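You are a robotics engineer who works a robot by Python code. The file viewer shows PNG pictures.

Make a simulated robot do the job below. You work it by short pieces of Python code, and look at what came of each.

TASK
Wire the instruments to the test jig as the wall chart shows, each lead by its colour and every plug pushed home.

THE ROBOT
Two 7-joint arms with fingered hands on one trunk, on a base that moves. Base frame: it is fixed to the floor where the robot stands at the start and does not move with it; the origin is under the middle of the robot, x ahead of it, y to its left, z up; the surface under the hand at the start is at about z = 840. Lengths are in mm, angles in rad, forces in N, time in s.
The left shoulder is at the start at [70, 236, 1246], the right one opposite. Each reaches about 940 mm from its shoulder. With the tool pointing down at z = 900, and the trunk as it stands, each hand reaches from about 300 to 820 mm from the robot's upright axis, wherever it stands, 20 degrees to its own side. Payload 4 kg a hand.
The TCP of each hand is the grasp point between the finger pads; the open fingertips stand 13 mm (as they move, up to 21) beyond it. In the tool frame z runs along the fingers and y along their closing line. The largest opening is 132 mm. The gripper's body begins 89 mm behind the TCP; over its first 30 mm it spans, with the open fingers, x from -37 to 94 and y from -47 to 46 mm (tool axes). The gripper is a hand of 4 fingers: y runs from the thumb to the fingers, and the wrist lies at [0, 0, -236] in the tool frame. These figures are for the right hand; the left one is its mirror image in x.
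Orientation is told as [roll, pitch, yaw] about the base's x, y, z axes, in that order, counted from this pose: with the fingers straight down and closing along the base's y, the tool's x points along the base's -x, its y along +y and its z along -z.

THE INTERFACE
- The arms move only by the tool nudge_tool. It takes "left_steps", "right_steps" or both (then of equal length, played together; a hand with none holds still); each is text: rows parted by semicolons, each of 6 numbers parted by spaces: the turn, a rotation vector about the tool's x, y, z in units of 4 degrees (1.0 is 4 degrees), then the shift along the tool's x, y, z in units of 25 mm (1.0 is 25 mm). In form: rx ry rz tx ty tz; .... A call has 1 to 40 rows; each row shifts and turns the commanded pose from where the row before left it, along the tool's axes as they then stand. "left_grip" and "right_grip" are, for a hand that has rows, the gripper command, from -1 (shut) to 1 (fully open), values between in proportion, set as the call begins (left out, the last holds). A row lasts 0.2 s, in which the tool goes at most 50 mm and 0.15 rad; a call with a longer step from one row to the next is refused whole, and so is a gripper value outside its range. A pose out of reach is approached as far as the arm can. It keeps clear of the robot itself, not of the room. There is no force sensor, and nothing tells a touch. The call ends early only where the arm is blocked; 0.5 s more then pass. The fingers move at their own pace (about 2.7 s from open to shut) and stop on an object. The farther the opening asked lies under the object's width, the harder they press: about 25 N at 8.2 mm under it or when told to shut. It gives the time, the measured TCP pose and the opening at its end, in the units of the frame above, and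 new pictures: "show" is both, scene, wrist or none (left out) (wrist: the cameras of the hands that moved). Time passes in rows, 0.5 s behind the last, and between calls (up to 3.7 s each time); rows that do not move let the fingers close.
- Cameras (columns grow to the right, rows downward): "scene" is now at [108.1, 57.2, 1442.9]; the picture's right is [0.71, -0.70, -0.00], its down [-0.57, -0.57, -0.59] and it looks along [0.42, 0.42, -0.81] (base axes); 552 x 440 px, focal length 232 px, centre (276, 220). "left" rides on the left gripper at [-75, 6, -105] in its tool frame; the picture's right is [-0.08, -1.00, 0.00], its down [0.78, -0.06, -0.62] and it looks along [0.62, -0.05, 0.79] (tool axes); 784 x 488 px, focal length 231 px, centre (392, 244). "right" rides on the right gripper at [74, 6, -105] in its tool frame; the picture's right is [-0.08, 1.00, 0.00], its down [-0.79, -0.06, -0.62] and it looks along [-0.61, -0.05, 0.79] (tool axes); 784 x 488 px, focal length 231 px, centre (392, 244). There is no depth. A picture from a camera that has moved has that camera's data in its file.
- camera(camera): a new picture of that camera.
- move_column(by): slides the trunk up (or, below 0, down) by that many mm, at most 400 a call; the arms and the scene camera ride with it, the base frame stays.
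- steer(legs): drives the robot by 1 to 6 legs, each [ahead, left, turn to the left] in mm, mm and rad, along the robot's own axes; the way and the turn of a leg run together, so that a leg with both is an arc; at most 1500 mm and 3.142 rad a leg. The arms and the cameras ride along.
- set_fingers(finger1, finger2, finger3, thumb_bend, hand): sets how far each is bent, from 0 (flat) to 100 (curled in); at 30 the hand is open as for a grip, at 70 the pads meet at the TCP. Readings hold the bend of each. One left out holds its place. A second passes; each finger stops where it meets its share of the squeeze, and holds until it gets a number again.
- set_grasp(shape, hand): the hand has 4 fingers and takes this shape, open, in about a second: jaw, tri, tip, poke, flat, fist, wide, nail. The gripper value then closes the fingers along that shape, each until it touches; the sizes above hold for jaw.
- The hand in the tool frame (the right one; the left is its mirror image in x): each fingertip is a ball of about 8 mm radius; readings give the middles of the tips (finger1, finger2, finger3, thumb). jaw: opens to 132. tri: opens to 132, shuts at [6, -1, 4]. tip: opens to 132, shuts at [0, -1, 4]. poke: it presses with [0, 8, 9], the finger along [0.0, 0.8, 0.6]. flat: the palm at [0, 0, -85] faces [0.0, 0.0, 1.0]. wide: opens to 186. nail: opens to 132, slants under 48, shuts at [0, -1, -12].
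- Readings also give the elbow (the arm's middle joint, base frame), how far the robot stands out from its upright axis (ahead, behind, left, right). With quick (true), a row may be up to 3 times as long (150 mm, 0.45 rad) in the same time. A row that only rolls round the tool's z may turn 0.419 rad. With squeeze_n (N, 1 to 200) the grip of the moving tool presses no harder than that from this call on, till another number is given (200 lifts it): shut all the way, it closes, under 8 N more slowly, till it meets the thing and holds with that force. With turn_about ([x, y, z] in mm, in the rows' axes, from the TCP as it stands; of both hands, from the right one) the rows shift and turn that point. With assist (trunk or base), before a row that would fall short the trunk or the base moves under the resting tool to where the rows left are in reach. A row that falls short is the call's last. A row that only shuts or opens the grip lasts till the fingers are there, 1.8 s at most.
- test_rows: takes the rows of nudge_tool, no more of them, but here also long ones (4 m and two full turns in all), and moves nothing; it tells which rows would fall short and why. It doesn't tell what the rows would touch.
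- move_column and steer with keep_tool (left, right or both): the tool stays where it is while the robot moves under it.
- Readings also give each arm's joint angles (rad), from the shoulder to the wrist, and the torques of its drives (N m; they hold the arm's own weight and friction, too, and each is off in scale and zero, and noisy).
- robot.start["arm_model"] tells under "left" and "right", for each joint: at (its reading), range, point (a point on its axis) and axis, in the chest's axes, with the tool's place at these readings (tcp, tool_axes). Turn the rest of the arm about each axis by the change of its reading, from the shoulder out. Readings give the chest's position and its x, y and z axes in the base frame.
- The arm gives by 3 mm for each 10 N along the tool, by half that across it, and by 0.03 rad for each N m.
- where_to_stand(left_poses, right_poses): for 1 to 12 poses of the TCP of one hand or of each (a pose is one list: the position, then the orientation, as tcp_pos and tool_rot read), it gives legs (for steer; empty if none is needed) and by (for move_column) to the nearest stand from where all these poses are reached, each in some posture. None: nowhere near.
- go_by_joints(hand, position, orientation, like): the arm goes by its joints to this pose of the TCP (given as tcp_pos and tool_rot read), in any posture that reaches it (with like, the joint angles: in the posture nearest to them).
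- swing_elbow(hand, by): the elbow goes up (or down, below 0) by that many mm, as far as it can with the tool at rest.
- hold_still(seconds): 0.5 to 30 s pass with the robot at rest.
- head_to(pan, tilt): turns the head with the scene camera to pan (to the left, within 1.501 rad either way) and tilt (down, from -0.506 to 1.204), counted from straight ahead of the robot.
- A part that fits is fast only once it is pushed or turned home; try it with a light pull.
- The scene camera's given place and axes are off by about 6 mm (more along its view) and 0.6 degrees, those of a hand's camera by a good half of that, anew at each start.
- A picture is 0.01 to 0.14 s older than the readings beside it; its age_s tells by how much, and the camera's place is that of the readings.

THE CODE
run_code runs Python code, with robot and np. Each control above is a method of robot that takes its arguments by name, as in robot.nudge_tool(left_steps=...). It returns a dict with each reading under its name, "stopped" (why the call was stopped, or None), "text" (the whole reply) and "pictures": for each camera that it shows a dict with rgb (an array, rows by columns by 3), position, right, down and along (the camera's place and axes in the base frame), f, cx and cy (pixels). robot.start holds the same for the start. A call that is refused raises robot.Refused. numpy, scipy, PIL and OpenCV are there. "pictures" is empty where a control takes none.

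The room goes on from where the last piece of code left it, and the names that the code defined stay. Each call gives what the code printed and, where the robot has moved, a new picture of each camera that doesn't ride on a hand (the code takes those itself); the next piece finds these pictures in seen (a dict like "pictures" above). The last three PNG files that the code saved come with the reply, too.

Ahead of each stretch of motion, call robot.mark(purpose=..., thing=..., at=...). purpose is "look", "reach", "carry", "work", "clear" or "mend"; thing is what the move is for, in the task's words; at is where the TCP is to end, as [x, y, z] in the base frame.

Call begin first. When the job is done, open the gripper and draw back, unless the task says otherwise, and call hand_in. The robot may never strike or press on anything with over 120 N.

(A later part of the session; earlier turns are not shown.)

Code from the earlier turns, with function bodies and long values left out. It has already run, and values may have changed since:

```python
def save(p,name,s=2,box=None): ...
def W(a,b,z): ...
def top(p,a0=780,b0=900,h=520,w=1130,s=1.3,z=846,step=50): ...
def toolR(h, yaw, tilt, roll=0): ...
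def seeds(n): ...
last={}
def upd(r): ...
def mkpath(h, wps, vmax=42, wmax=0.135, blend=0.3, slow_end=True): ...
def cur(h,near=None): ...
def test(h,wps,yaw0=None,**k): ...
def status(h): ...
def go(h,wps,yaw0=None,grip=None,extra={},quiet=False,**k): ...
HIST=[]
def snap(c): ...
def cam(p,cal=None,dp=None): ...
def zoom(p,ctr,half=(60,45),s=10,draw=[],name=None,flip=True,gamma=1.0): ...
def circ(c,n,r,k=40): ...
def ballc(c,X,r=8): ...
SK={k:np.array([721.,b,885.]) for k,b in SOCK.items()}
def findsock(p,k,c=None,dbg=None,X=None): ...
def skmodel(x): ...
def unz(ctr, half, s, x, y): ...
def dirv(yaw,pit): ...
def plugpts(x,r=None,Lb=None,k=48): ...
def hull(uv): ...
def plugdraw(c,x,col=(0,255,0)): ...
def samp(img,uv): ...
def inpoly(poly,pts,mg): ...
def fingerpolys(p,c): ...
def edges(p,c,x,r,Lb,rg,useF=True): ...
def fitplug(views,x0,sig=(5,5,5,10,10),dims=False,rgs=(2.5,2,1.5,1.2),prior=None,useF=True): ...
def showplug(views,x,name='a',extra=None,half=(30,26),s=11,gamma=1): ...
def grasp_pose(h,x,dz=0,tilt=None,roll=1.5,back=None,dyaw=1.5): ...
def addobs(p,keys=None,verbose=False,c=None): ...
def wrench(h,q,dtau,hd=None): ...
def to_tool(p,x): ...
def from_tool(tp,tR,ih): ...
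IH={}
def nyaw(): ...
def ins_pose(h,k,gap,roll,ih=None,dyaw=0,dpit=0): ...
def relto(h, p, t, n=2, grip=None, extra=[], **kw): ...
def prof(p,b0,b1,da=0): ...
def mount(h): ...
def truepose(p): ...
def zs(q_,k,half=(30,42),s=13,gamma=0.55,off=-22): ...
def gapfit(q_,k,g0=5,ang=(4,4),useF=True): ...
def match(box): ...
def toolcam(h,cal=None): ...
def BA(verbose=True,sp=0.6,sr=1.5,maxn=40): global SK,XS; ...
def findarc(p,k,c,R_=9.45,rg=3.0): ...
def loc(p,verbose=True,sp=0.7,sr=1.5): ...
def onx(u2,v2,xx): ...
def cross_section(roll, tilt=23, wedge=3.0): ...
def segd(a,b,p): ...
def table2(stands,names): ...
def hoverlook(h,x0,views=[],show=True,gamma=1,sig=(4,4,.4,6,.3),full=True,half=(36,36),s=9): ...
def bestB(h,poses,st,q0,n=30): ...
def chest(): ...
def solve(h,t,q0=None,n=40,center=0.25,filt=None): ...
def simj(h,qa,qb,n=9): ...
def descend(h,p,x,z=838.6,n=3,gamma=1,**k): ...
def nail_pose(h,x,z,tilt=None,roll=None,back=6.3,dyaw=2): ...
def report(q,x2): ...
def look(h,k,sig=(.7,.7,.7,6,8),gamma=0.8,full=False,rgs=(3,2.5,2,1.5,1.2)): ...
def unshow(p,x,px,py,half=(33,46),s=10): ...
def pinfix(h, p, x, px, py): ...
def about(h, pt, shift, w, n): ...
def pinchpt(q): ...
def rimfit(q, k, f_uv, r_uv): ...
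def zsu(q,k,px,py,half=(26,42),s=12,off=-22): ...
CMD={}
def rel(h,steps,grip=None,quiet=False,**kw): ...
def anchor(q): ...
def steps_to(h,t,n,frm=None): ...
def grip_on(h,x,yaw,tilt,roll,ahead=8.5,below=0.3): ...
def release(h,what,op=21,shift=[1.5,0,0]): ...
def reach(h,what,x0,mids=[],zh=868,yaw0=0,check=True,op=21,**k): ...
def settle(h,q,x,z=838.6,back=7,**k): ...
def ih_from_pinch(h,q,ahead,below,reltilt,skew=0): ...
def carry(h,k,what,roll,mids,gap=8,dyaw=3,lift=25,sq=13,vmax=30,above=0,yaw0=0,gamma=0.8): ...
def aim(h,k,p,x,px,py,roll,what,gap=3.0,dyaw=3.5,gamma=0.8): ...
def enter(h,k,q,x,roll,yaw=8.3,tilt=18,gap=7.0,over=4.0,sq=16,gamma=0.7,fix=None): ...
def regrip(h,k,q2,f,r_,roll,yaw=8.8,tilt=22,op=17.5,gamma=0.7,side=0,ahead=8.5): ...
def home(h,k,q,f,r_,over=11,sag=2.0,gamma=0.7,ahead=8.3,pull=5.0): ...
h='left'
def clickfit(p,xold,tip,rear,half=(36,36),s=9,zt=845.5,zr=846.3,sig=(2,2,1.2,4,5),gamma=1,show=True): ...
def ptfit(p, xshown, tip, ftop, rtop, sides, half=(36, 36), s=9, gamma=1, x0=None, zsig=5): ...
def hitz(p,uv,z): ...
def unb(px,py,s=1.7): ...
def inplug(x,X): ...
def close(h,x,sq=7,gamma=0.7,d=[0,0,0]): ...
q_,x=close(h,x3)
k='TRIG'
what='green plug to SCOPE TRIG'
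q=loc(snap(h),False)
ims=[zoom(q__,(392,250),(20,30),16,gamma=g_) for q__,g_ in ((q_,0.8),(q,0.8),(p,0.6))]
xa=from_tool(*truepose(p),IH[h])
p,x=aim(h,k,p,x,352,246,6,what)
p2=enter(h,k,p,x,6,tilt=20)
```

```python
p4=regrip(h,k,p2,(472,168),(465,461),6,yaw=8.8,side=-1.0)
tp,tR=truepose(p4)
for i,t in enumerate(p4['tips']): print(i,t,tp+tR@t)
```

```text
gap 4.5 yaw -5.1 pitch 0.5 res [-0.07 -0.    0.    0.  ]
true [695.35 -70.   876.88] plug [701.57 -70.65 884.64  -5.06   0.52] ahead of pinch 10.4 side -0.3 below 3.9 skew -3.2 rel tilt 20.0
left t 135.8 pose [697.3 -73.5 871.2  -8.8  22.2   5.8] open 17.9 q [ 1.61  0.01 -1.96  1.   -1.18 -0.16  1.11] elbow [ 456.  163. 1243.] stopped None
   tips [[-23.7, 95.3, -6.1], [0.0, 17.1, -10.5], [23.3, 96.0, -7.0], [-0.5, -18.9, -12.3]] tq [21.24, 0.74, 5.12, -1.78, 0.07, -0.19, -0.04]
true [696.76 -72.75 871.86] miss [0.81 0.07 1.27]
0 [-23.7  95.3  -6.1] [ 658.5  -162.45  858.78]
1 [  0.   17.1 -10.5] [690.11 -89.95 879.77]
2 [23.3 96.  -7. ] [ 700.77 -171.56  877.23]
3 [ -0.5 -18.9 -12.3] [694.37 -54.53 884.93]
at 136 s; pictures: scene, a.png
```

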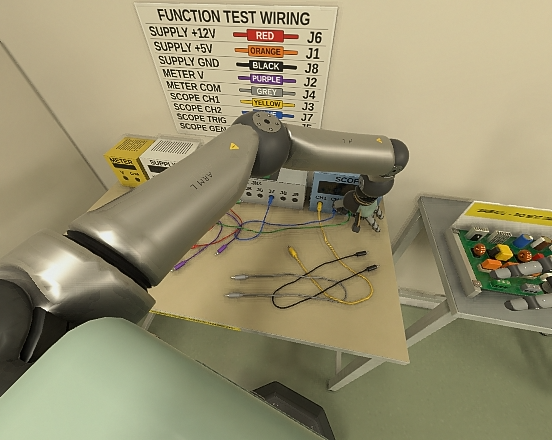

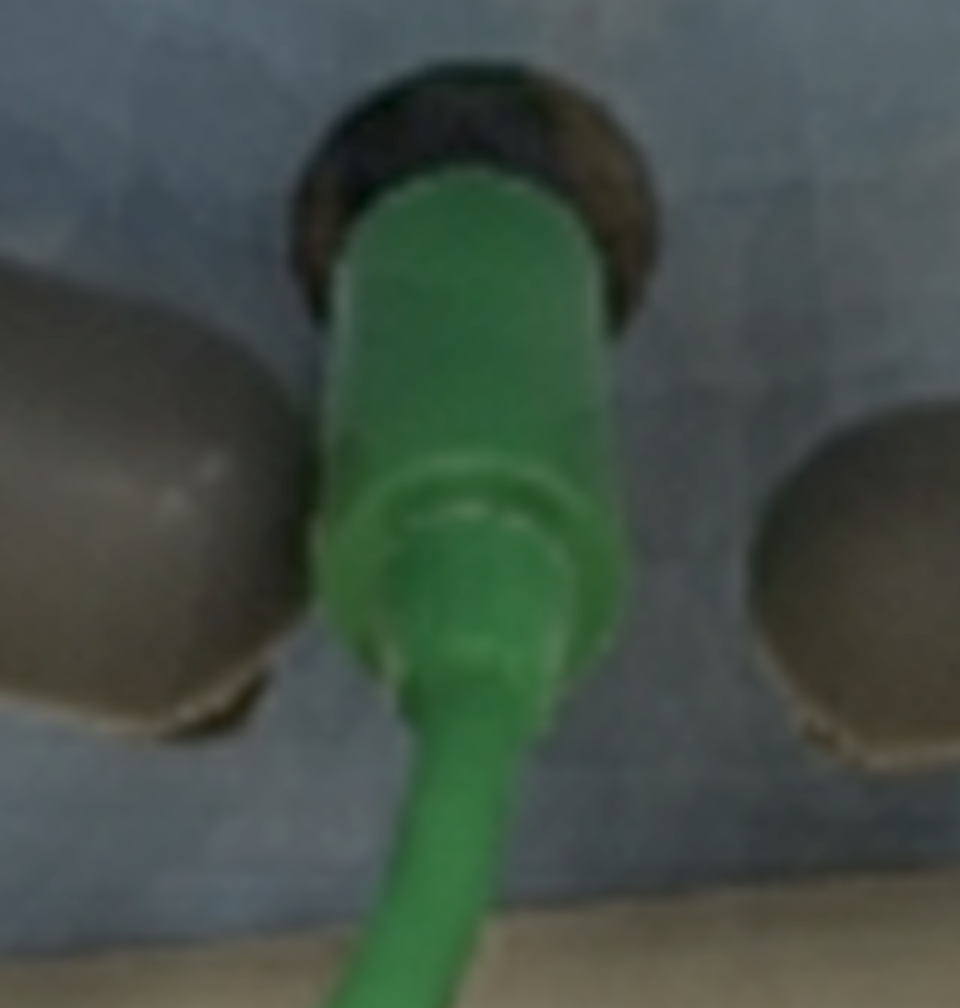

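```python
def home(h,k,q,f,r_,over=10.5,sag=1.2,gamma=0.7,ahead=8.3,pull=6.0,idle=True):
    xr=rimfit(q,k,zsu(q,k,*f,(40,42)),zsu(q,k,*r_,(40,42)));report(q,xr)
    gap=SK[k][0]-xr[0]-13.25;yw=nyaw()+0.3*(xr[3]-nyaw());o=q['t'][3:]
    t=grip_on(h,np.r_[SK[k]-dirv(yw,xr[4])*(gap+13.25),yw,xr[4]],*o,ahead=ahead,below=0.6);d=t[:3]-CMD[h][0];print('fix',d)
    if np.abs(d).max()>1.0: rel(h,[d],quiet=True)
    rel(h,[[0,0,0]],grip=0,squeeze_n=40,quiet=True)
    th=grip_on(h,np.r_[SK[k]-dirv(nyaw(),0)*(-1.8+13.25),nyaw(),0],*o,ahead=ahead,below=0.6);print('home at',th[:3])
    tips=np.array(last[h+'_fingertips']);F=th[:3]+tips@toolR(h,*o).T;i=[0,2][int(F[2,0]>F[0,0])]
    clear=SK[k][0]+0.015*(F[i,1]-SK[k][1])-F[i,0]-8;print('idle finger',i+1,'clear',clear,last[h+'_bend'])
    if clear<3.5 and idle: upd(robot.set_fingers(**{'finger%d'%(i+1):0,'hand':h}))
    th[:3]+=[over,0,sag]
    rel(h,steps_to(h,th,5))
    q6=loc(snap(h),False);tp=truepose(q6)[0];print(tp,last[h+'_bend'])
    q8=q6
    if pull:
        rel(h,steps_to(h,np.r_[tp+[-pull,0,0.6],o],3))
        q8=loc(snap(h),False);print(truepose(q8)[0])
    save(np.hstack([zs(q_,k,(26,42),12,gamma) for q_ in (q6,q8)]),'a',1);return q6,q8
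p6,p8=home(h,k,p4,(472,165),(468,461))
```

```text
gap 4.5 yaw -4.3 pitch 3.4 res [-0.03 -0.    0.    0.  ]
true [696.76 -72.75 871.86] plug [701.59 -70.89 883.76  -4.27   3.37] ahead of pinch 9.4 side -2.8 below -0.7 skew -4.7 rel tilt 19.3
fix [1.06 0.86 0.85]
home at [703.95 -72.44 874.23]
idle finger 3 clear 0.1591774456829853 [15.0, 74.0, 11.0, 90.0]
left t 140.0 pose [706.9 -72.6 873.5  -8.9  21.8   6. ] open 90.9 q [ 1.6  -0.01 -1.97  0.91 -1.17 -0.12  1.05] elbow [ 454.  155. 1239.] stopped None
   tips [[-23.2, 89.1, -0.8], [0.3, 9.6, -12.0], [22.3, 98.0, -8.0], [0.7, -13.4, -13.8]] tq [30.1, 2.3, 5.63, -6.6, 3.14, -4.68, -0.16]
[706.66 -72.28 872.81] [14.0, 74.0, 5.0, 91.0]
left t 140.9 pose [706.2 -72.3 873.   -8.8  21.9   5.9] open 90.9 q [ 1.6   0.   -1.96  0.95 -1.18 -0.14  1.08] elbow [ 455.  159. 1242.] stopped None
   tips [[-23.2, 89.1, -0.8], [0.3, 9.6, -12.0], [22.3, 98.0, -8.0], [0.3, -14.2, -14.0]] tq [21.54, -1.67, 6.47, 0.19, 0.24, 0.8, -0.02]
[705.17 -72.01 872.69]
at 141 s; pictures: scene, a.png
```

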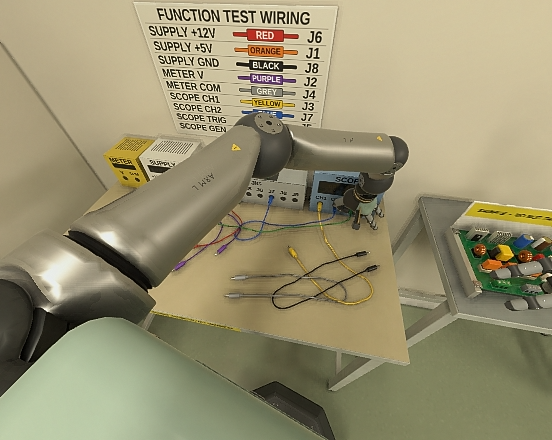

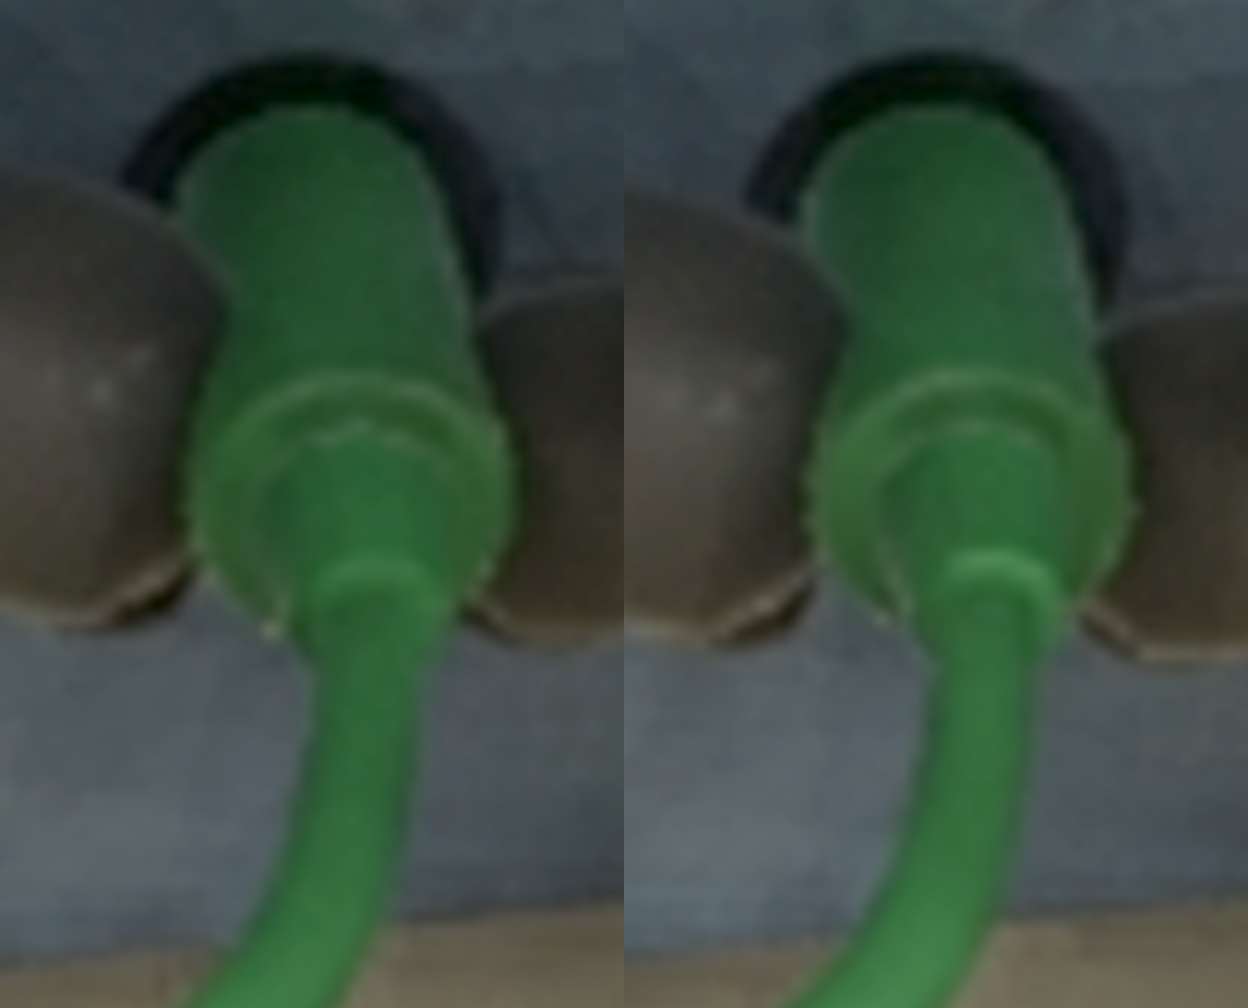

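```python
release(h,'green plug in SCOPE TRIG',op=18,shift=[3,0,0])
c0=cur(h)
wp=[c0+[-20,0,42,0,0,0],np.array([620,100,965,5,18,0]),np.array([595,400,965,45,16,-3])]
r=test(h,wp+[np.array([600,640,915,88,16,-3]),np.array([600,640,840,88,16,-3])])
robot.mark(purpose='reach',thing='white plug',at=W(601,645,840).tolist())
go(h,wp,grip=21)
p=loc(snap(h));save(p['rgb'][::-1,::-1],'b',1.7)
s=snap('scene');save(top(s),'c',1)
```

```text
22 rows
every row is in reach
left fingertips at the last pose, as now bent (base frame): [[451.0, 806.0, 842.0], [373.0, 802.0, 854.0], [446.0, 849.0, 862.0], [342.0, 792.0, 854.0]]
left t 145.8 pose [596.3 401.5 966.   44.7  16.2  -3.1] open 20.5 q [ 2.15  1.25 -2.19  1.95 -1.42 -0.15  1.7 ] elbow [ 333.  556. 1303.] stopped None
   tips [[-22.6, 101.9, -11.7], [-0.1, 17.8, -11.2], [23.3, 102.7, -11.8], [-0.1, -19.7, -12.3]] tq [11.24, -6.16, 7.18, -0.6, 0.0, -0.34, 0.01]
loc [ 1.04  1.08  0.04 -1.81 -0.38 -1.35] {'P12': [0.0, 0.0], 'P5': [-0.1, -0.1], 'GND': [-0.3, -0.2], 'J2*': [0.2, -0.0], 'J3': [0.3, 0.2], 'J4': [0.0, 0.1], 'J5': [0.0, 0.0], 'J6': [-0.1, -0.1]}
at 146 s; pictures: scene, b.png, c.png
```

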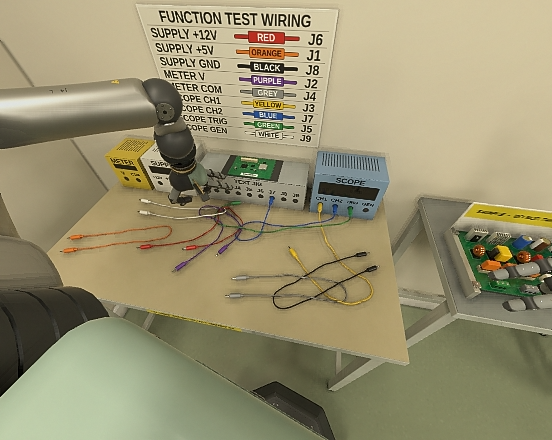

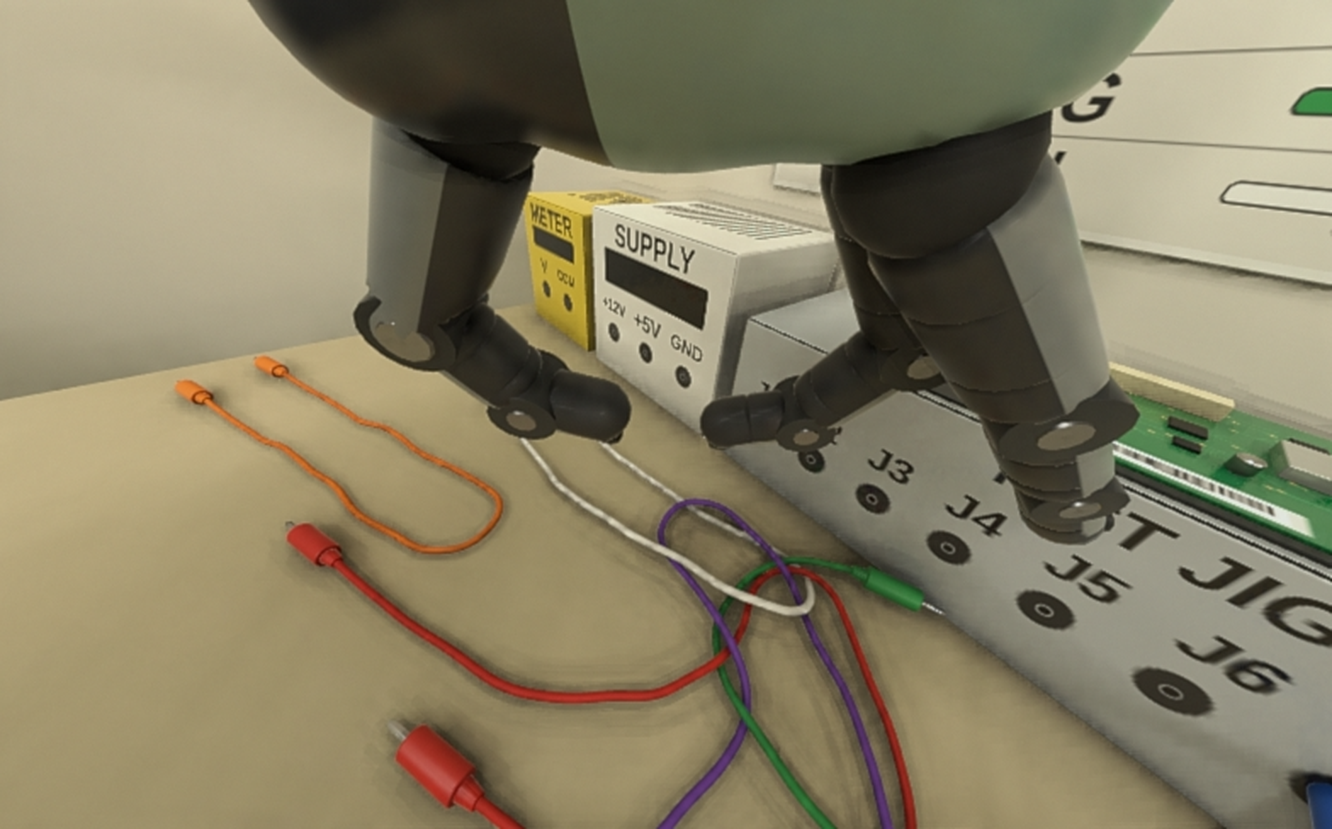

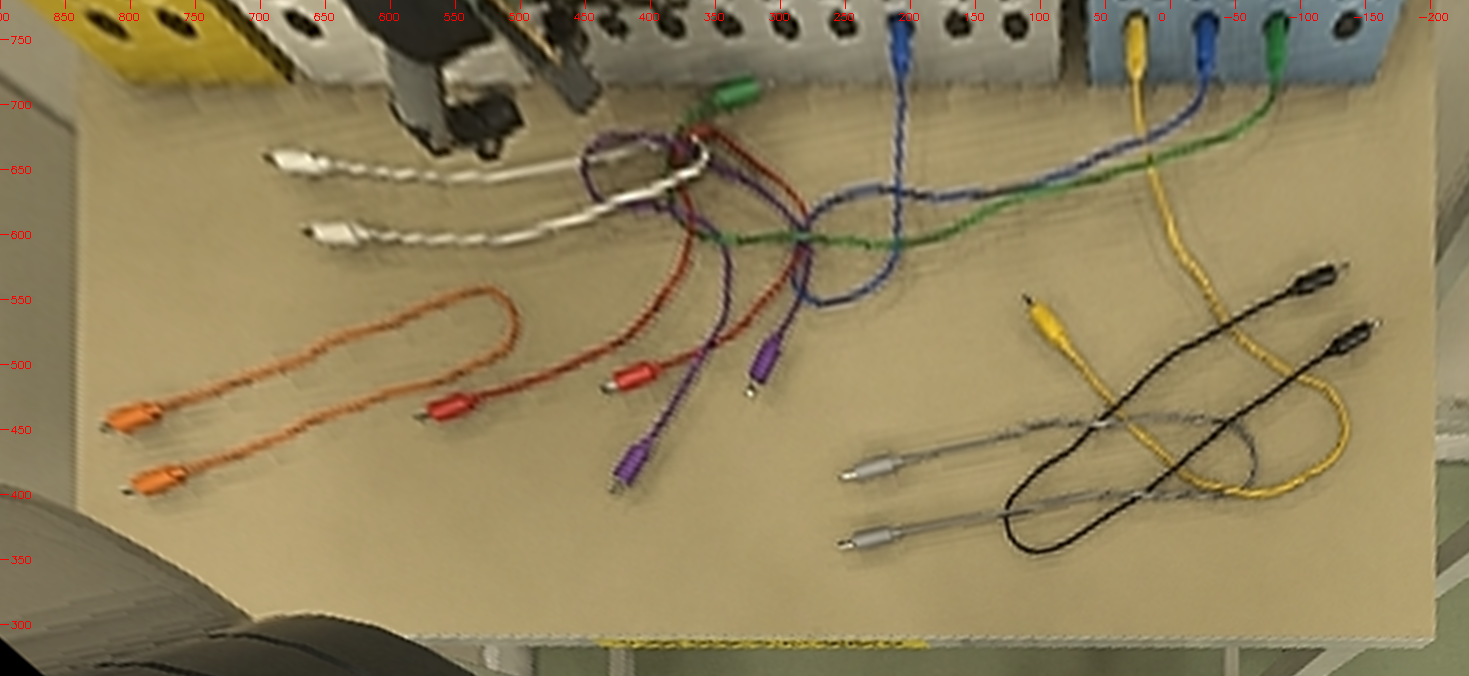

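```python
x0=[603,638,846.3,88,0]
hov=nail_pose(h,x0,872)
wp=[hov+[-3,-60,55,-8,0,0],hov]
r=test(h,wp)
go(h,wp)
p,x=hoverlook(h,x0,sig=(6,6,.4,8,.3))
```

```text
8 rows
every row is in reach
left fingertips at the last pose, as now bent (base frame): [[467.0, 797.0, 883.0], [380.0, 797.0, 884.0], [456.0, 840.0, 896.0], [344.0, 786.0, 884.0]]
left t 147.8 pose [602.7 633.2 872.2  86.1  15.9  -3.2] open 20.5 q [ 1.92  1.36 -2.26  1.32 -1.24 -0.13  1.74] elbow [ 310.  573. 1261.] stopped None
   tips [[-22.6, 101.9, -11.7], [-0.1, 17.8, -11.2], [23.3, 102.7, -11.8], [-0.1, -19.7, -12.3]] tq [11.21, -4.94, 6.48, -1.07, 0.01, -0.42, 0.02]
loc [ 0.04 -0.27 -0.08  0.04  0.05 -0.15] {'P5*': [-0.0, -0.0]}
plug [603.61 639.02 846.32  92.64   0.01] [0.12 0.53 0.39 0.8  0.3 ] vs guess [0.61 1.02 0.02 4.64 0.01]
at 148 s; pictures: scene, a.png, b.png
```

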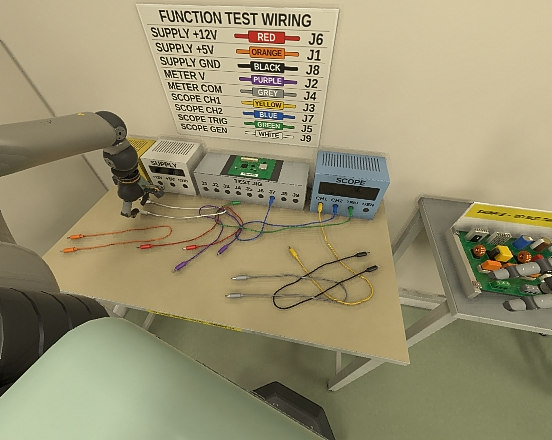

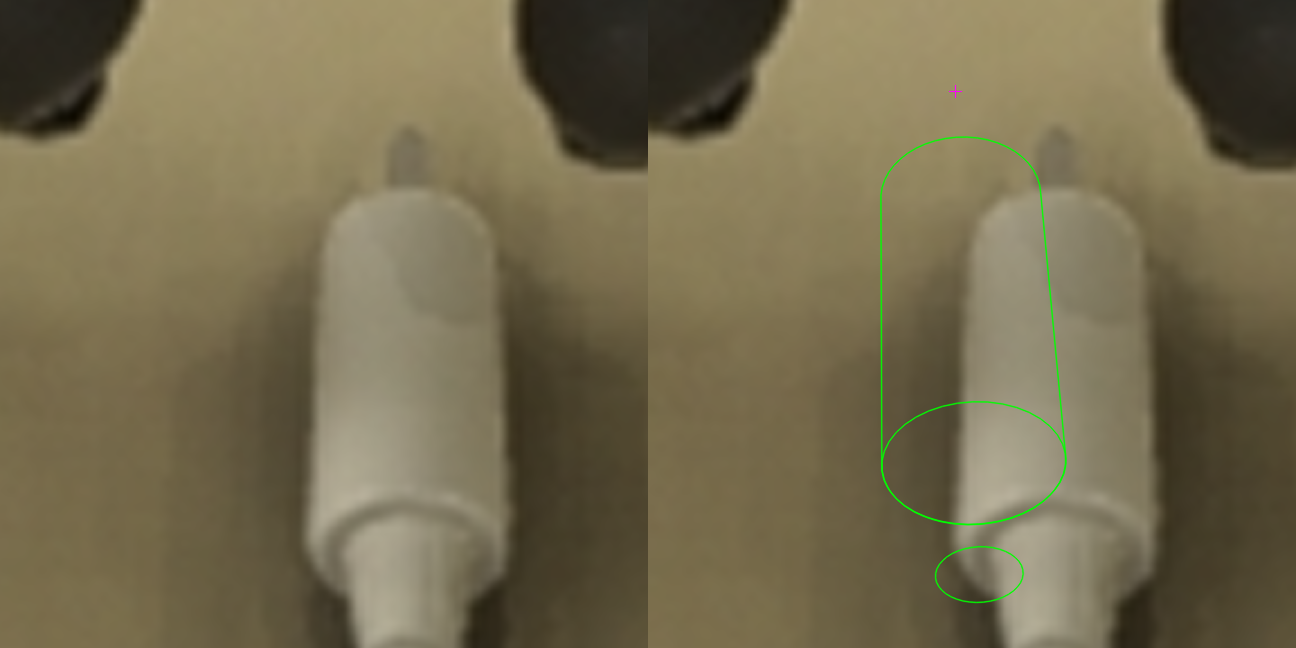

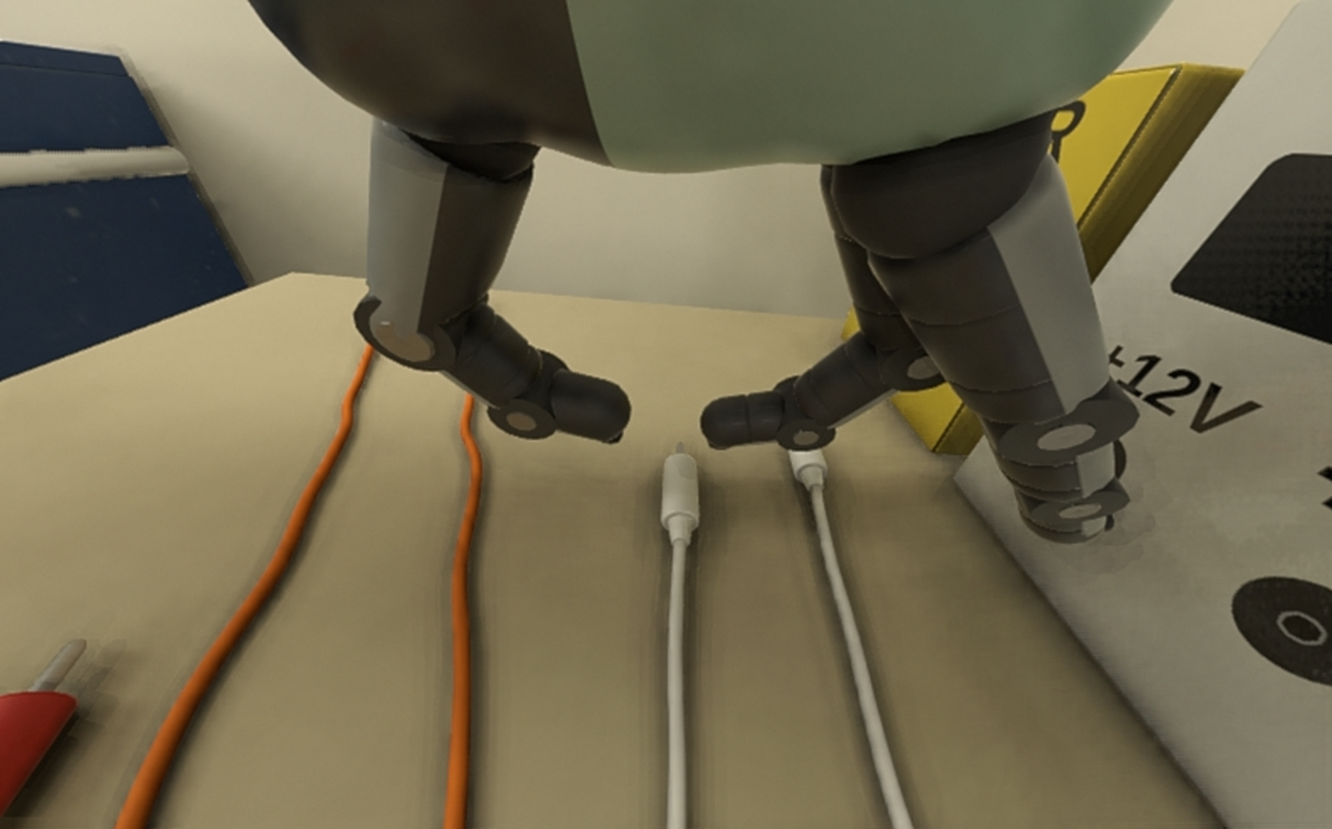

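```python
x=ptfit(p,x,(408,142),(410,187),(410,492),[(323,255),(309,530),(496,255),(510,530)],zsig=0.5)
q_,x2=descend(h,p,x,z=839,back=7)
tp,tR=truepose(q_);print([np.round(tp+tR@t) for t in q_['tips']])
showplug([q_],x2,'a',half=(36,36),s=9)
```

```text
plug [609.99 632.24 846.85  88.86   1.96] sd [0.12 0.51 0.48 0.4  0.58] res [-0.21  1.49 -2.53  0.89  0.98  1.6   1.28  1.53  1.05  0.2 ]
delta [  8.83  -3.55 -34.14] [0.13 0.17 0.75]
left t 148.9 pose [610.4 631.3 837.9  86.7  16.5  -2.7] open 21.3 q [ 1.78  1.3  -2.23  1.26 -1.16 -0.1   1.77] elbow [ 331.  561. 1249.] stopped None
   tips [[-22.6, 101.9, -11.7], [-0.1, 17.8, -11.2], [23.3, 102.7, -11.8], [-0.1, -19.7, -12.3]] tq [11.84, -2.79, 5.77, -1.23, 0.14, -0.42, -0.05]
true [611.02 630.27 838.61] plug [611.41 630.84 848.1   88.81   1.77] ahead of pinch 3.9 side 1.1 below 1.7 skew -2.0
[array([711., 600., 848.]), array([628., 626., 850.]), array([714., 643., 861.]), array([591., 628., 849.])]
at 149 s; pictures: scene, a.png
```

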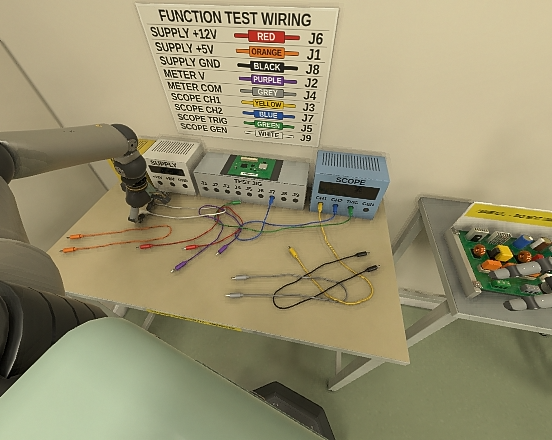

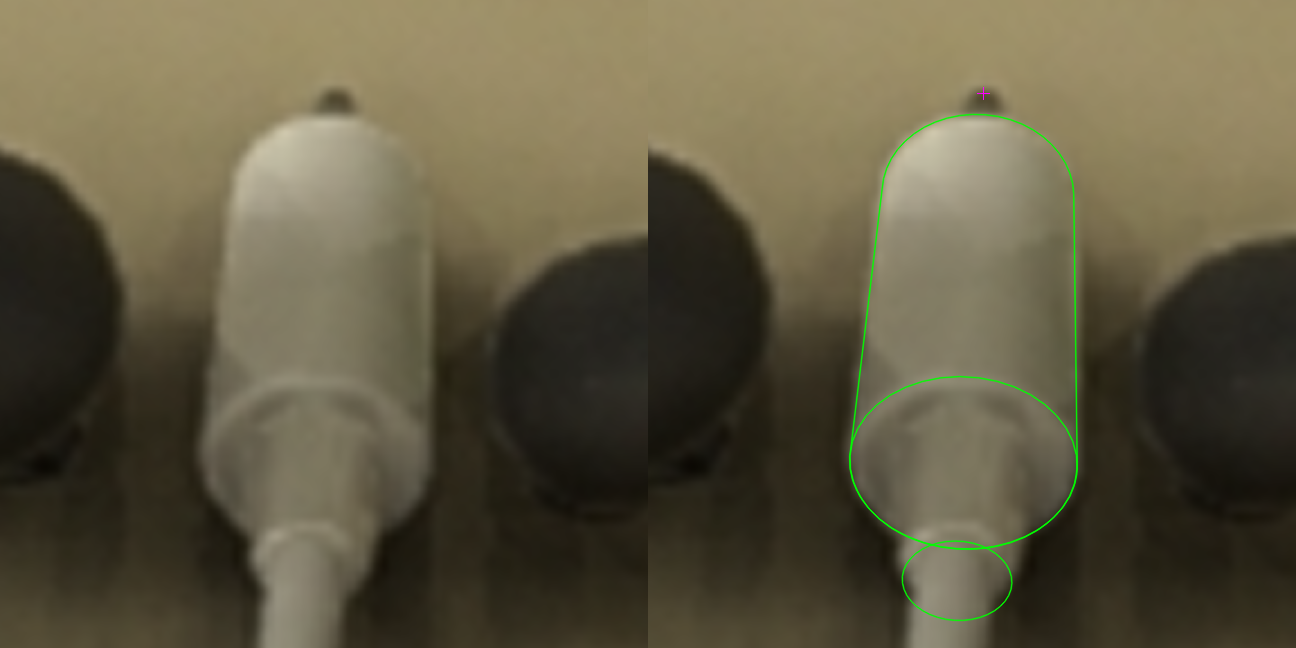

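```python
x2[:3]=[611.4,633,846.5];x2[4]=0
q_,x=close(h,x2)
for t in [(560,300,1250,-20,50,0),(540,200,1420,-50,70,0),(540,150,1480,-60,75,0),(520,100,1480,-20,75,0),(560,180,1500,0,80,0),(560,180,1500,20,80,0)]:
    Q,m,el=solve(h,np.array(t,float),q0=last['left_joint angles']);print(t,Q,m,el)
```

```text
left t 150.4 pose [611.9 629.8 839.8  86.6  16.3  -3.1] open 7.4 q [ 1.78  1.3  -2.23  1.26 -1.15 -0.1   1.77] elbow [ 328.  560. 1252.] stopped None
   tips [[-23.2, 98.6, -9.3], [0.2, 9.8, -10.5], [23.1, 93.2, -3.1], [0.5, -15.5, -13.0]] tq [10.78, -2.45, 5.42, -1.22, -0.28, -0.33, -0.1]
true [611.76 629.55 839.36] plug [609.7  631.52 847.31  87.96   2.41] ahead of pinch 4.7 side 0.5 below 3.5 skew -1.3 rel tilt 13.9
(560, 300, 1250, -20, 50, 0) [ 0.57  2.06 -0.    2.37 -0.96  0.14  0.85] 0.14289994440199338 [ 146.71  589.39 1398.2 ]
(540, 200, 1420, -50, 70, 0) [ 2.28  1.42 -1.22  2.12 -1.16  0.33  0.5 ] 0.30827256320510776 [ 267.15  590.05 1305.76]
(540, 150, 1480, -60, 75, 0) [ 2.3   1.29 -1.26  1.97 -1.01  0.42  0.46] 0.45543573023700645 [ 294.32  569.06 1334.4 ]
(520, 100, 1480, -20, 75, 0) [ 0.04  2.41  1.05  2.22 -1.1   0.01  1.41] 0.1515548645873479 [ 184.74  479.03 1522.9 ]
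(560, 180, 1500, 0, 80, 0) [ 2.94  0.78 -1.93  2.12 -1.44 -0.26  1.4 ] -1.0 [ 247.28  474.36 1505.45]
(560, 180, 1500, 20, 80, 0) [ 2.94  0.3  -2.26  1.84 -1.44 -0.17  1.7 ] -1.0 [ 232.22  329.73 1572.74]
at 150 s; pictures: scene, a.png
```

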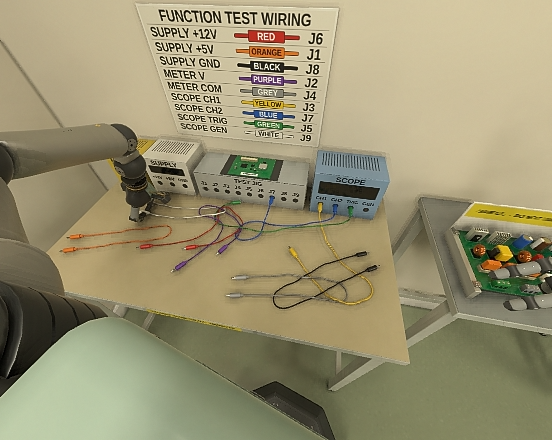

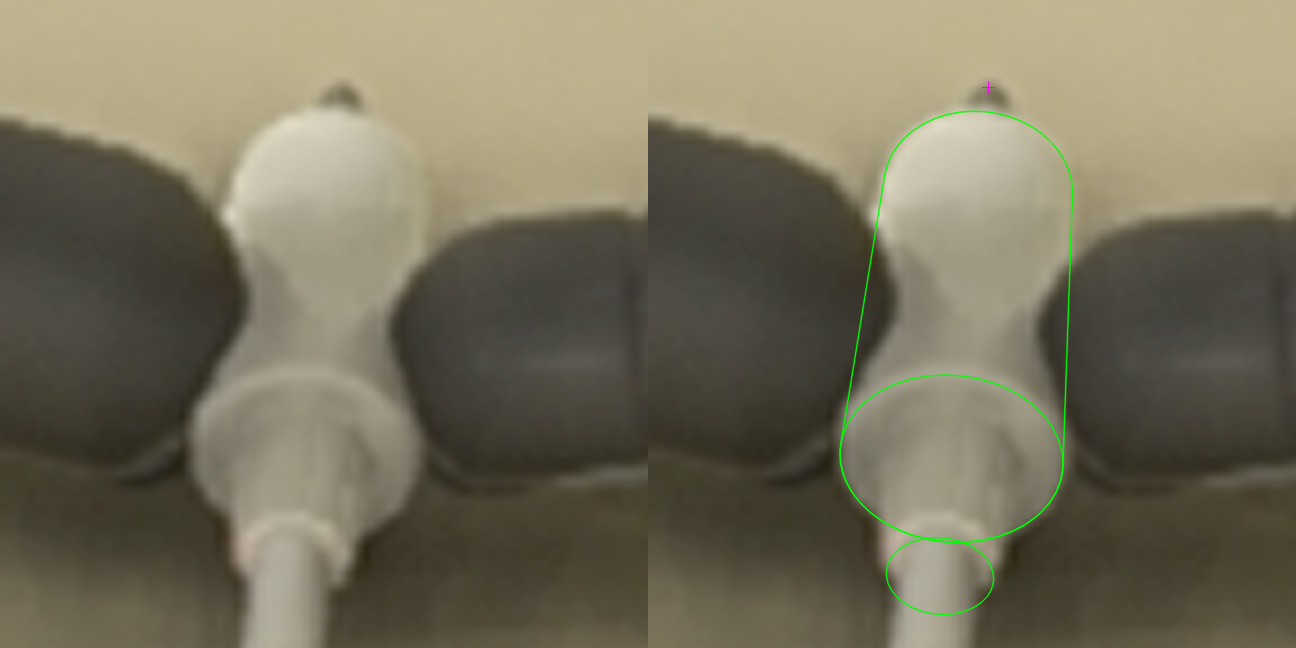

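```python
sel=[q for q in HIST if q['cam']=='left' and 'tips' in q and q['tp'][2]<842 and q['tips'][1][1]-q['tips'][3][1]<29]
for q in sel: print(q['id'],np.round(q['tp'],1),q['tips'][1],q['tips'][3],'span',q['tips'][1][1]-q['tips'][3][1])
ims=[zoom(q,(392,247),(26,30),8,gamma=0.7) for q in sel[-4:]]
save(np.hstack(ims),'a',1)
```

```text
43 [554.1 175.6 838.9] [  0.3  11.  -11. ] [  0.3 -14.5 -12.6] span 25.5
55 [604.4 168.  839.5] [  0.2   9.5 -10.7] [ -0.3 -16.3 -12.9] span 25.8
71 [637.4 333.9 839.9] [  0.2  11.5 -12.1] [ -0.4 -14.4 -12.8] span 25.9
84 [611.9 629.8 839.8] [  0.2   9.8 -10.5] [  0.5 -15.5 -13. ] span 25.3
at 150 s; pictures: a.png
```

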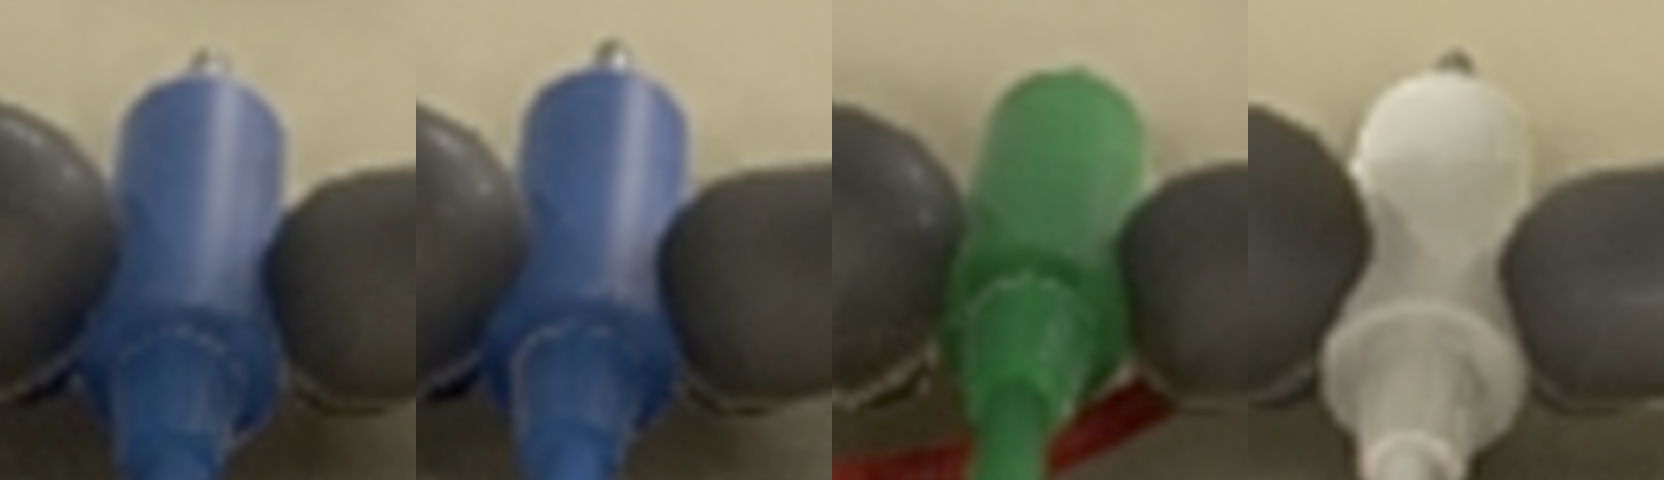

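```python
IH[h]=ih_from_pinch(h,q_,5.8,4.0,15.0,-1)
c0=cur(h)
up=[c0+[-3,0,28,0,0,0],np.array([575,530,990,45,18,-3]),np.array([560,370,1140,-15,32,0]),np.array([545,240,1320,-55,52,0]),np.array([535,130,1460,-62,65,0])]
dn=[np.array([610,10,1340,-65,52,0]),np.array([610,-140,1180,-60,38,0]),np.array([625,-205,1050,-40,25,3]),np.array([650,-150,925,-12,17,6]),ins_pose(h,'GEN',25,6,dyaw=-3)]
def chain(h,wps,q=None,yaw0=None,step=3):
    path,X=mkpath(h,[cur(h,yaw0)]+list(wps));q=np.array(last[h+'_joint angles'] if q is None else q)
    for i,t in enumerate(X):
        q,m,el=solve(h,t,q0=q,center=0.05)
        if i%step==0 or i==len(X)-1: print(np.round(t),np.round(q,2),round(m,2),np.round(el))
chain(h,up+dn)
r=test(h,up)
r=test(h,up+dn)
```

```text
[609. 629. 864.  86.  16.  -3.] [ 1.74  1.33 -2.07  1.26 -1.25 -0.15  1.73] 0.22 [ 320.  567. 1249.]
[590. 575. 935.  64.  17.  -3.] [ 1.98  1.49 -2.03  1.62 -1.44 -0.27  1.5 ] 0.03 [ 271.  594. 1255.]
[575. 519. 999.  41.  19.  -3.] [ 2.56  1.39 -2.54  1.8  -1.44 -0.16  1.31] -1.0 [ 278.  586. 1298.]
[ 568.  459. 1056.   19.   24.   -2.] [ 2.94  1.64 -2.54  1.97 -1.44 -0.15  0.87] -1.0 [ 240.  606. 1233.]
[ 563.  400. 1113.   -4.   29.   -1.] [ 2.94  1.37 -2.54  2.14 -1.44 -0.02  0.87] -1.0 [ 255.  591. 1325.]
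[ 556.  337. 1186.  -25.   37.   -0.] [ 2.94  1.45 -2.32  2.19 -1.44  0.14  0.57] -1.0 [ 248.  598. 1303.]
[ 548.  270. 1278.  -46.   47.    0.] [ 2.56  1.48 -1.68  2.13 -1.42  0.39  0.32] 0.05 [ 252.  598. 1296.]
[ 541.  196. 1377.  -58.   57.    0.] [ 2.45  1.33 -1.48  2.   -1.25  0.51  0.33] 0.21 [ 279.  578. 1333.]
[ 552.  104. 1433.  -63.   62.    0.] [ 2.41  1.12 -1.47  1.9  -1.08  0.47  0.43] 0.38 [ 318.  535. 1380.]
[ 600.   23. 1352.  -64.   53.    0.] [ 2.31  0.9  -1.63  1.8  -0.98  0.39  0.4 ] 0.48 [ 364.  475. 1405.]
[ 610.  -62. 1263.  -63.   45.    0.] [ 2.23  0.66 -1.74  1.75 -0.93  0.26  0.51] 0.54 [ 403.  396. 1420.]
[ 612. -143. 1169.  -58.   37.    0.] [ 2.13  0.35 -1.84  1.6  -0.92  0.17  0.65] 0.55 [ 429.  289. 1418.]
[ 624. -195. 1059.  -41.   26.    3.] [ 2.01 -0.04 -1.97  1.24 -1.04  0.17  0.9 ] 0.36 [ 423.  153. 1380.]
[ 643. -165.  960.  -20.   19.    5.] [ 1.82 -0.21 -2.08  0.95 -1.17  0.18  1.11] 0.19 [ 417.   97. 1313.]
[ 664. -121.  877.   -5.   15.    6.] [ 1.62 -0.28 -2.18  0.63 -1.2   0.24  1.16] 0.12 [ 410.   74. 1243.]
25 rows
left hand would fall short: row 6, 7, 8, 9 (row 6: joint 3, 5 at its end (1 is at the shoulder); short by 20.0 mm and 0.087 rad; another posture of the arm reaches the last pose; with assist the robot looks for a place from which the rows are in reach)
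left fingertips at the last pose, as now bent (base frame): [[387.0, 238.0, 1443.0], [453.0, 298.0, 1464.0], [409.0, 227.0, 1482.0], [469.0, 318.0, 1465.0]]
43 rows
left hand would fall short: row 6, 7, 8, 9, 10, 11, 12, 13, 14, 15, 16, 17, 18, 19, 20, 21, 22, 23, 24, 25 (row 6: joint 3, 5 at its end (1 is at the shoulder); short by 20.0 mm and 0.087 rad; another posture of the arm reaches the last pose; with assist the robot looks for a place from which the rows are in reach)
left fingertips at the last pose, as now bent (base frame): [[671.0, 2.0, 869.0], [670.0, 92.0, 886.0], [714.0, 18.0, 876.0], [663.0, 116.0, 890.0]]
at 150 s; pictures: scene
```

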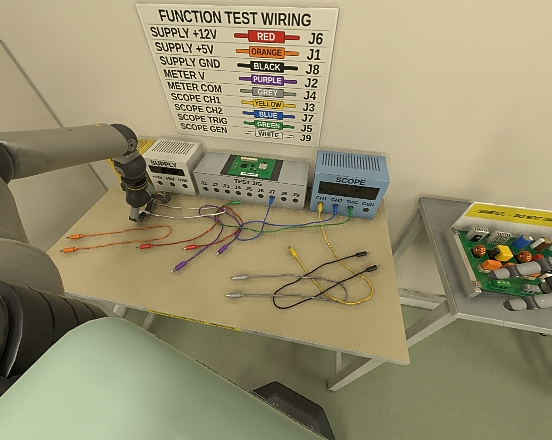

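```python
up=[c0+[-3,0,28,0,0,0],np.array([590,530,960,45,30,-3]),np.array([590,370,1110,-3,52,0]),np.array([570,240,1310,-42,64,0]),np.array([535,130,1460,-60,68,0])]
chain(h,up,step=2)
r=test(h,up)
r=test(h,up+dn)
```

```text
[609. 629. 864.  86.  16.  -3.] [ 1.74  1.33 -2.07  1.26 -1.25 -0.15  1.73] 0.22 [ 320.  567. 1249.]
[602. 596. 899.  72.  21.  -3.] [ 1.78  1.42 -1.97  1.53 -1.35 -0.33  1.63] 0.12 [ 293.  583. 1250.]
[596. 561. 931.  58.  26.  -3.] [ 1.8   1.5  -1.89  1.76 -1.41 -0.45  1.53] 0.06 [ 270.  595. 1248.]
[591. 524. 965.  44.  31.  -3.] [ 2.09  1.56 -2.09  1.97 -1.44 -0.52  1.41] 0.03 [ 249.  603. 1246.]
[ 590.  480. 1007.   30.   37.   -2.] [ 0.72  1.61 -0.65  2.16 -1.42 -0.55  1.31] 0.04 [ 238.  607. 1259.]
[ 590.  435. 1049.   17.   43.   -1.] [ 0.42  1.79 -0.36  2.32 -1.19 -0.51  1.19] 0.19 [ 216.  606. 1315.]
[ 590.  390. 1093.    3.   49.   -0.] [ 0.47  1.96 -0.43  2.42 -0.89 -0.45  0.99] 0.09 [ 183.  599. 1365.]
[ 586.  344. 1151.  -11.   54.   -0.] [ 0.7   1.99 -0.51  2.46 -0.78 -0.29  0.77] 0.05 [ 150.  605. 1361.]
[ 579.  300. 1218.  -24.   58.    0.] [ 0.86  1.96 -0.45  2.42 -0.78 -0.06  0.64] 0.09 [ 141.  611. 1345.]
[ 572.  256. 1285.  -37.   62.    0.] [ 0.86  1.88 -0.27  2.33 -0.8   0.16  0.55] 0.19 [ 162.  613. 1331.]
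[ 561.  211. 1350.  -47.   65.    0.] [ 0.54  1.86  0.16  2.22 -0.76  0.33  0.54] 0.29 [ 187.  604. 1350.]
[ 546.  164. 1414.  -54.   67.    0.] [ 0.29  1.99  0.44  2.11 -0.61  0.48  0.62] 0.4 [ 192.  582. 1400.]
[ 535.  130. 1460.  -60.   68.    0.] [ 0.13  2.06  0.63  2.01 -0.54  0.57  0.66] 0.51 [ 206.  565. 1425.]
25 rows
every row is in reach
left fingertips at the last pose, as now bent (base frame): [[390.0, 235.0, 1442.0], [453.0, 298.0, 1464.0], [411.0, 226.0, 1483.0], [468.0, 319.0, 1465.0]]
42 rows
every row is in reach
left fingertips at the last pose, as now bent (base frame): [[671.0, 2.0, 869.0], [670.0, 92.0, 886.0], [714.0, 19.0, 876.0], [663.0, 116.0, 890.0]]
at 150 s; pictures: scene
```

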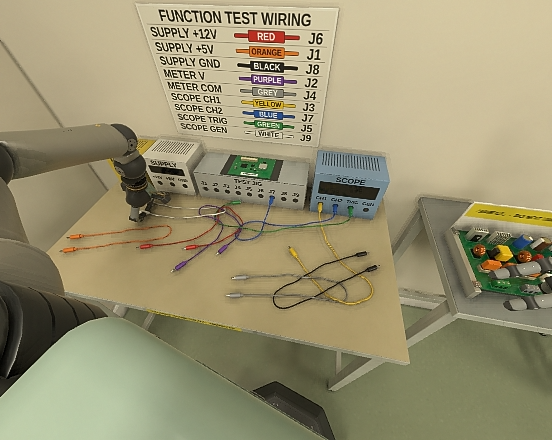

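```python
up=[c0+[-3,0,28,0,0,0],np.array([600,510,915,50,20,-3]),np.array([605,330,985,0,33,0]),np.array([600,190,1130,-38,46,0]),np.array([575,140,1320,-57,58,0]),np.array([540,120,1460,-62,66,0])]
chain(h,up,step=2)
r=test(h,up+dn)
```

```text
[609. 629. 864.  86.  16.  -3.] [ 1.74  1.33 -2.07  1.26 -1.25 -0.15  1.73] 0.22 [ 320.  567. 1249.]
[605. 581. 887.  72.  18.  -3.] [ 1.76  1.4  -1.97  1.51 -1.31 -0.27  1.62] 0.15 [ 299.  580. 1249.]
[602. 532. 906.  57.  19.  -3.] [ 1.78  1.44 -1.93  1.7  -1.35 -0.33  1.51] 0.12 [ 288.  586. 1250.]
[601. 481. 926.  42.  22.  -3.] [ 1.81  1.44 -1.91  1.87 -1.36 -0.37  1.41] 0.1 [ 287.  586. 1253.]
[602. 428. 947.  27.  26.  -2.] [ 1.86  1.42 -1.92  2.02 -1.35 -0.42  1.31] 0.11 [ 292.  584. 1258.]
[604. 376. 967.  13.  30.  -1.] [ 1.89  1.41 -1.92  2.14 -1.31 -0.45  1.17] 0.15 [ 297.  581. 1263.]
[604. 324. 997.  -2.  34.  -0.] [ 1.92  1.4  -1.88  2.23 -1.26 -0.43  1.  ] 0.21 [ 298.  580. 1267.]
[ 603.  272. 1045.  -16.   38.    0.] [ 1.97  1.4  -1.8   2.29 -1.21 -0.35  0.82] 0.22 [ 296.  580. 1273.]
[ 601.  220. 1100.  -30.   43.    0.] [ 2.01  1.39 -1.71  2.3  -1.14 -0.21  0.64] 0.21 [ 297.  579. 1281.]
[ 595.  180. 1170.  -42.   48.    0.] [ 2.07  1.37 -1.61  2.26 -1.09 -0.02  0.51] 0.25 [ 298.  577. 1292.]
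[ 585.  159. 1247.  -50.   53.    0.] [ 2.16  1.35 -1.52  2.2  -1.09  0.16  0.45] 0.32 [ 299.  574. 1306.]
[ 573.  140. 1325.  -57.   58.    0.] [ 2.23  1.29 -1.46  2.09 -1.08  0.32  0.41] 0.39 [ 305.  566. 1325.]
[ 554.  128. 1403.  -60.   63.    0.] [ 2.33  1.22 -1.41  1.99 -1.09  0.42  0.43] 0.38 [ 308.  555. 1350.]
[ 540.  120. 1460.  -62.   66.    0.] [ 2.41  1.17 -1.39  1.9  -1.09  0.48  0.44] 0.37 [ 309.  545. 1371.]
44 rows
every row is in reach
left fingertips at the last pose, as now bent (base frame): [[672.0, 2.0, 869.0], [671.0, 92.0, 886.0], [715.0, 18.0, 876.0], [664.0, 116.0, 890.0]]
at 150 s; pictures: scene
```

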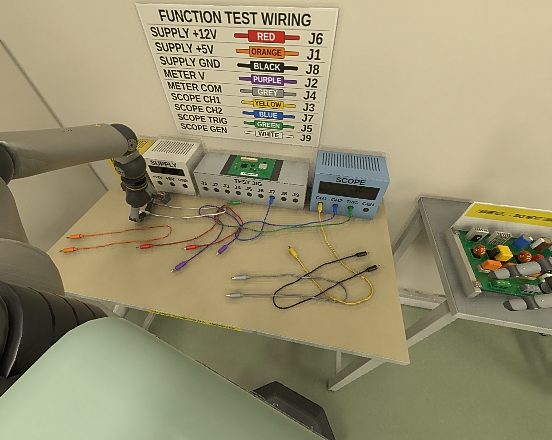

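```python
k='GEN';what='white plug to SCOPE GEN'
robot.mark(purpose='carry',thing='white plug to SCOPE GEN, drawing its lead out from under the other leads',at=W(690,-122,876).tolist())
go(h,up[:-1],grip=0,extra=dict(squeeze_n=13),vmax=34)
s=snap('scene');save(s,'b',2.2)
q=snap(h);save(q['rgb'][::-1,::-1],'a',1.5)
```

```text
left t 155.9 pose [ 576.7  140.6 1319.2  -56.9   58.3   -0.2] open 5.8 q [ 2.38  1.3  -1.65  2.1  -1.02  0.33  0.42] elbow [ 297.  570. 1329.] stopped None
   tips [[-23.0, 84.2, 2.8], [0.2, 9.8, -10.5], [23.6, 78.3, 3.3], [0.1, -13.0, -13.5]] tq [9.14, -6.28, 6.41, -3.06, 1.36, -0.52, -0.03]
at 156 s; pictures: scene, b.png, a.png
```

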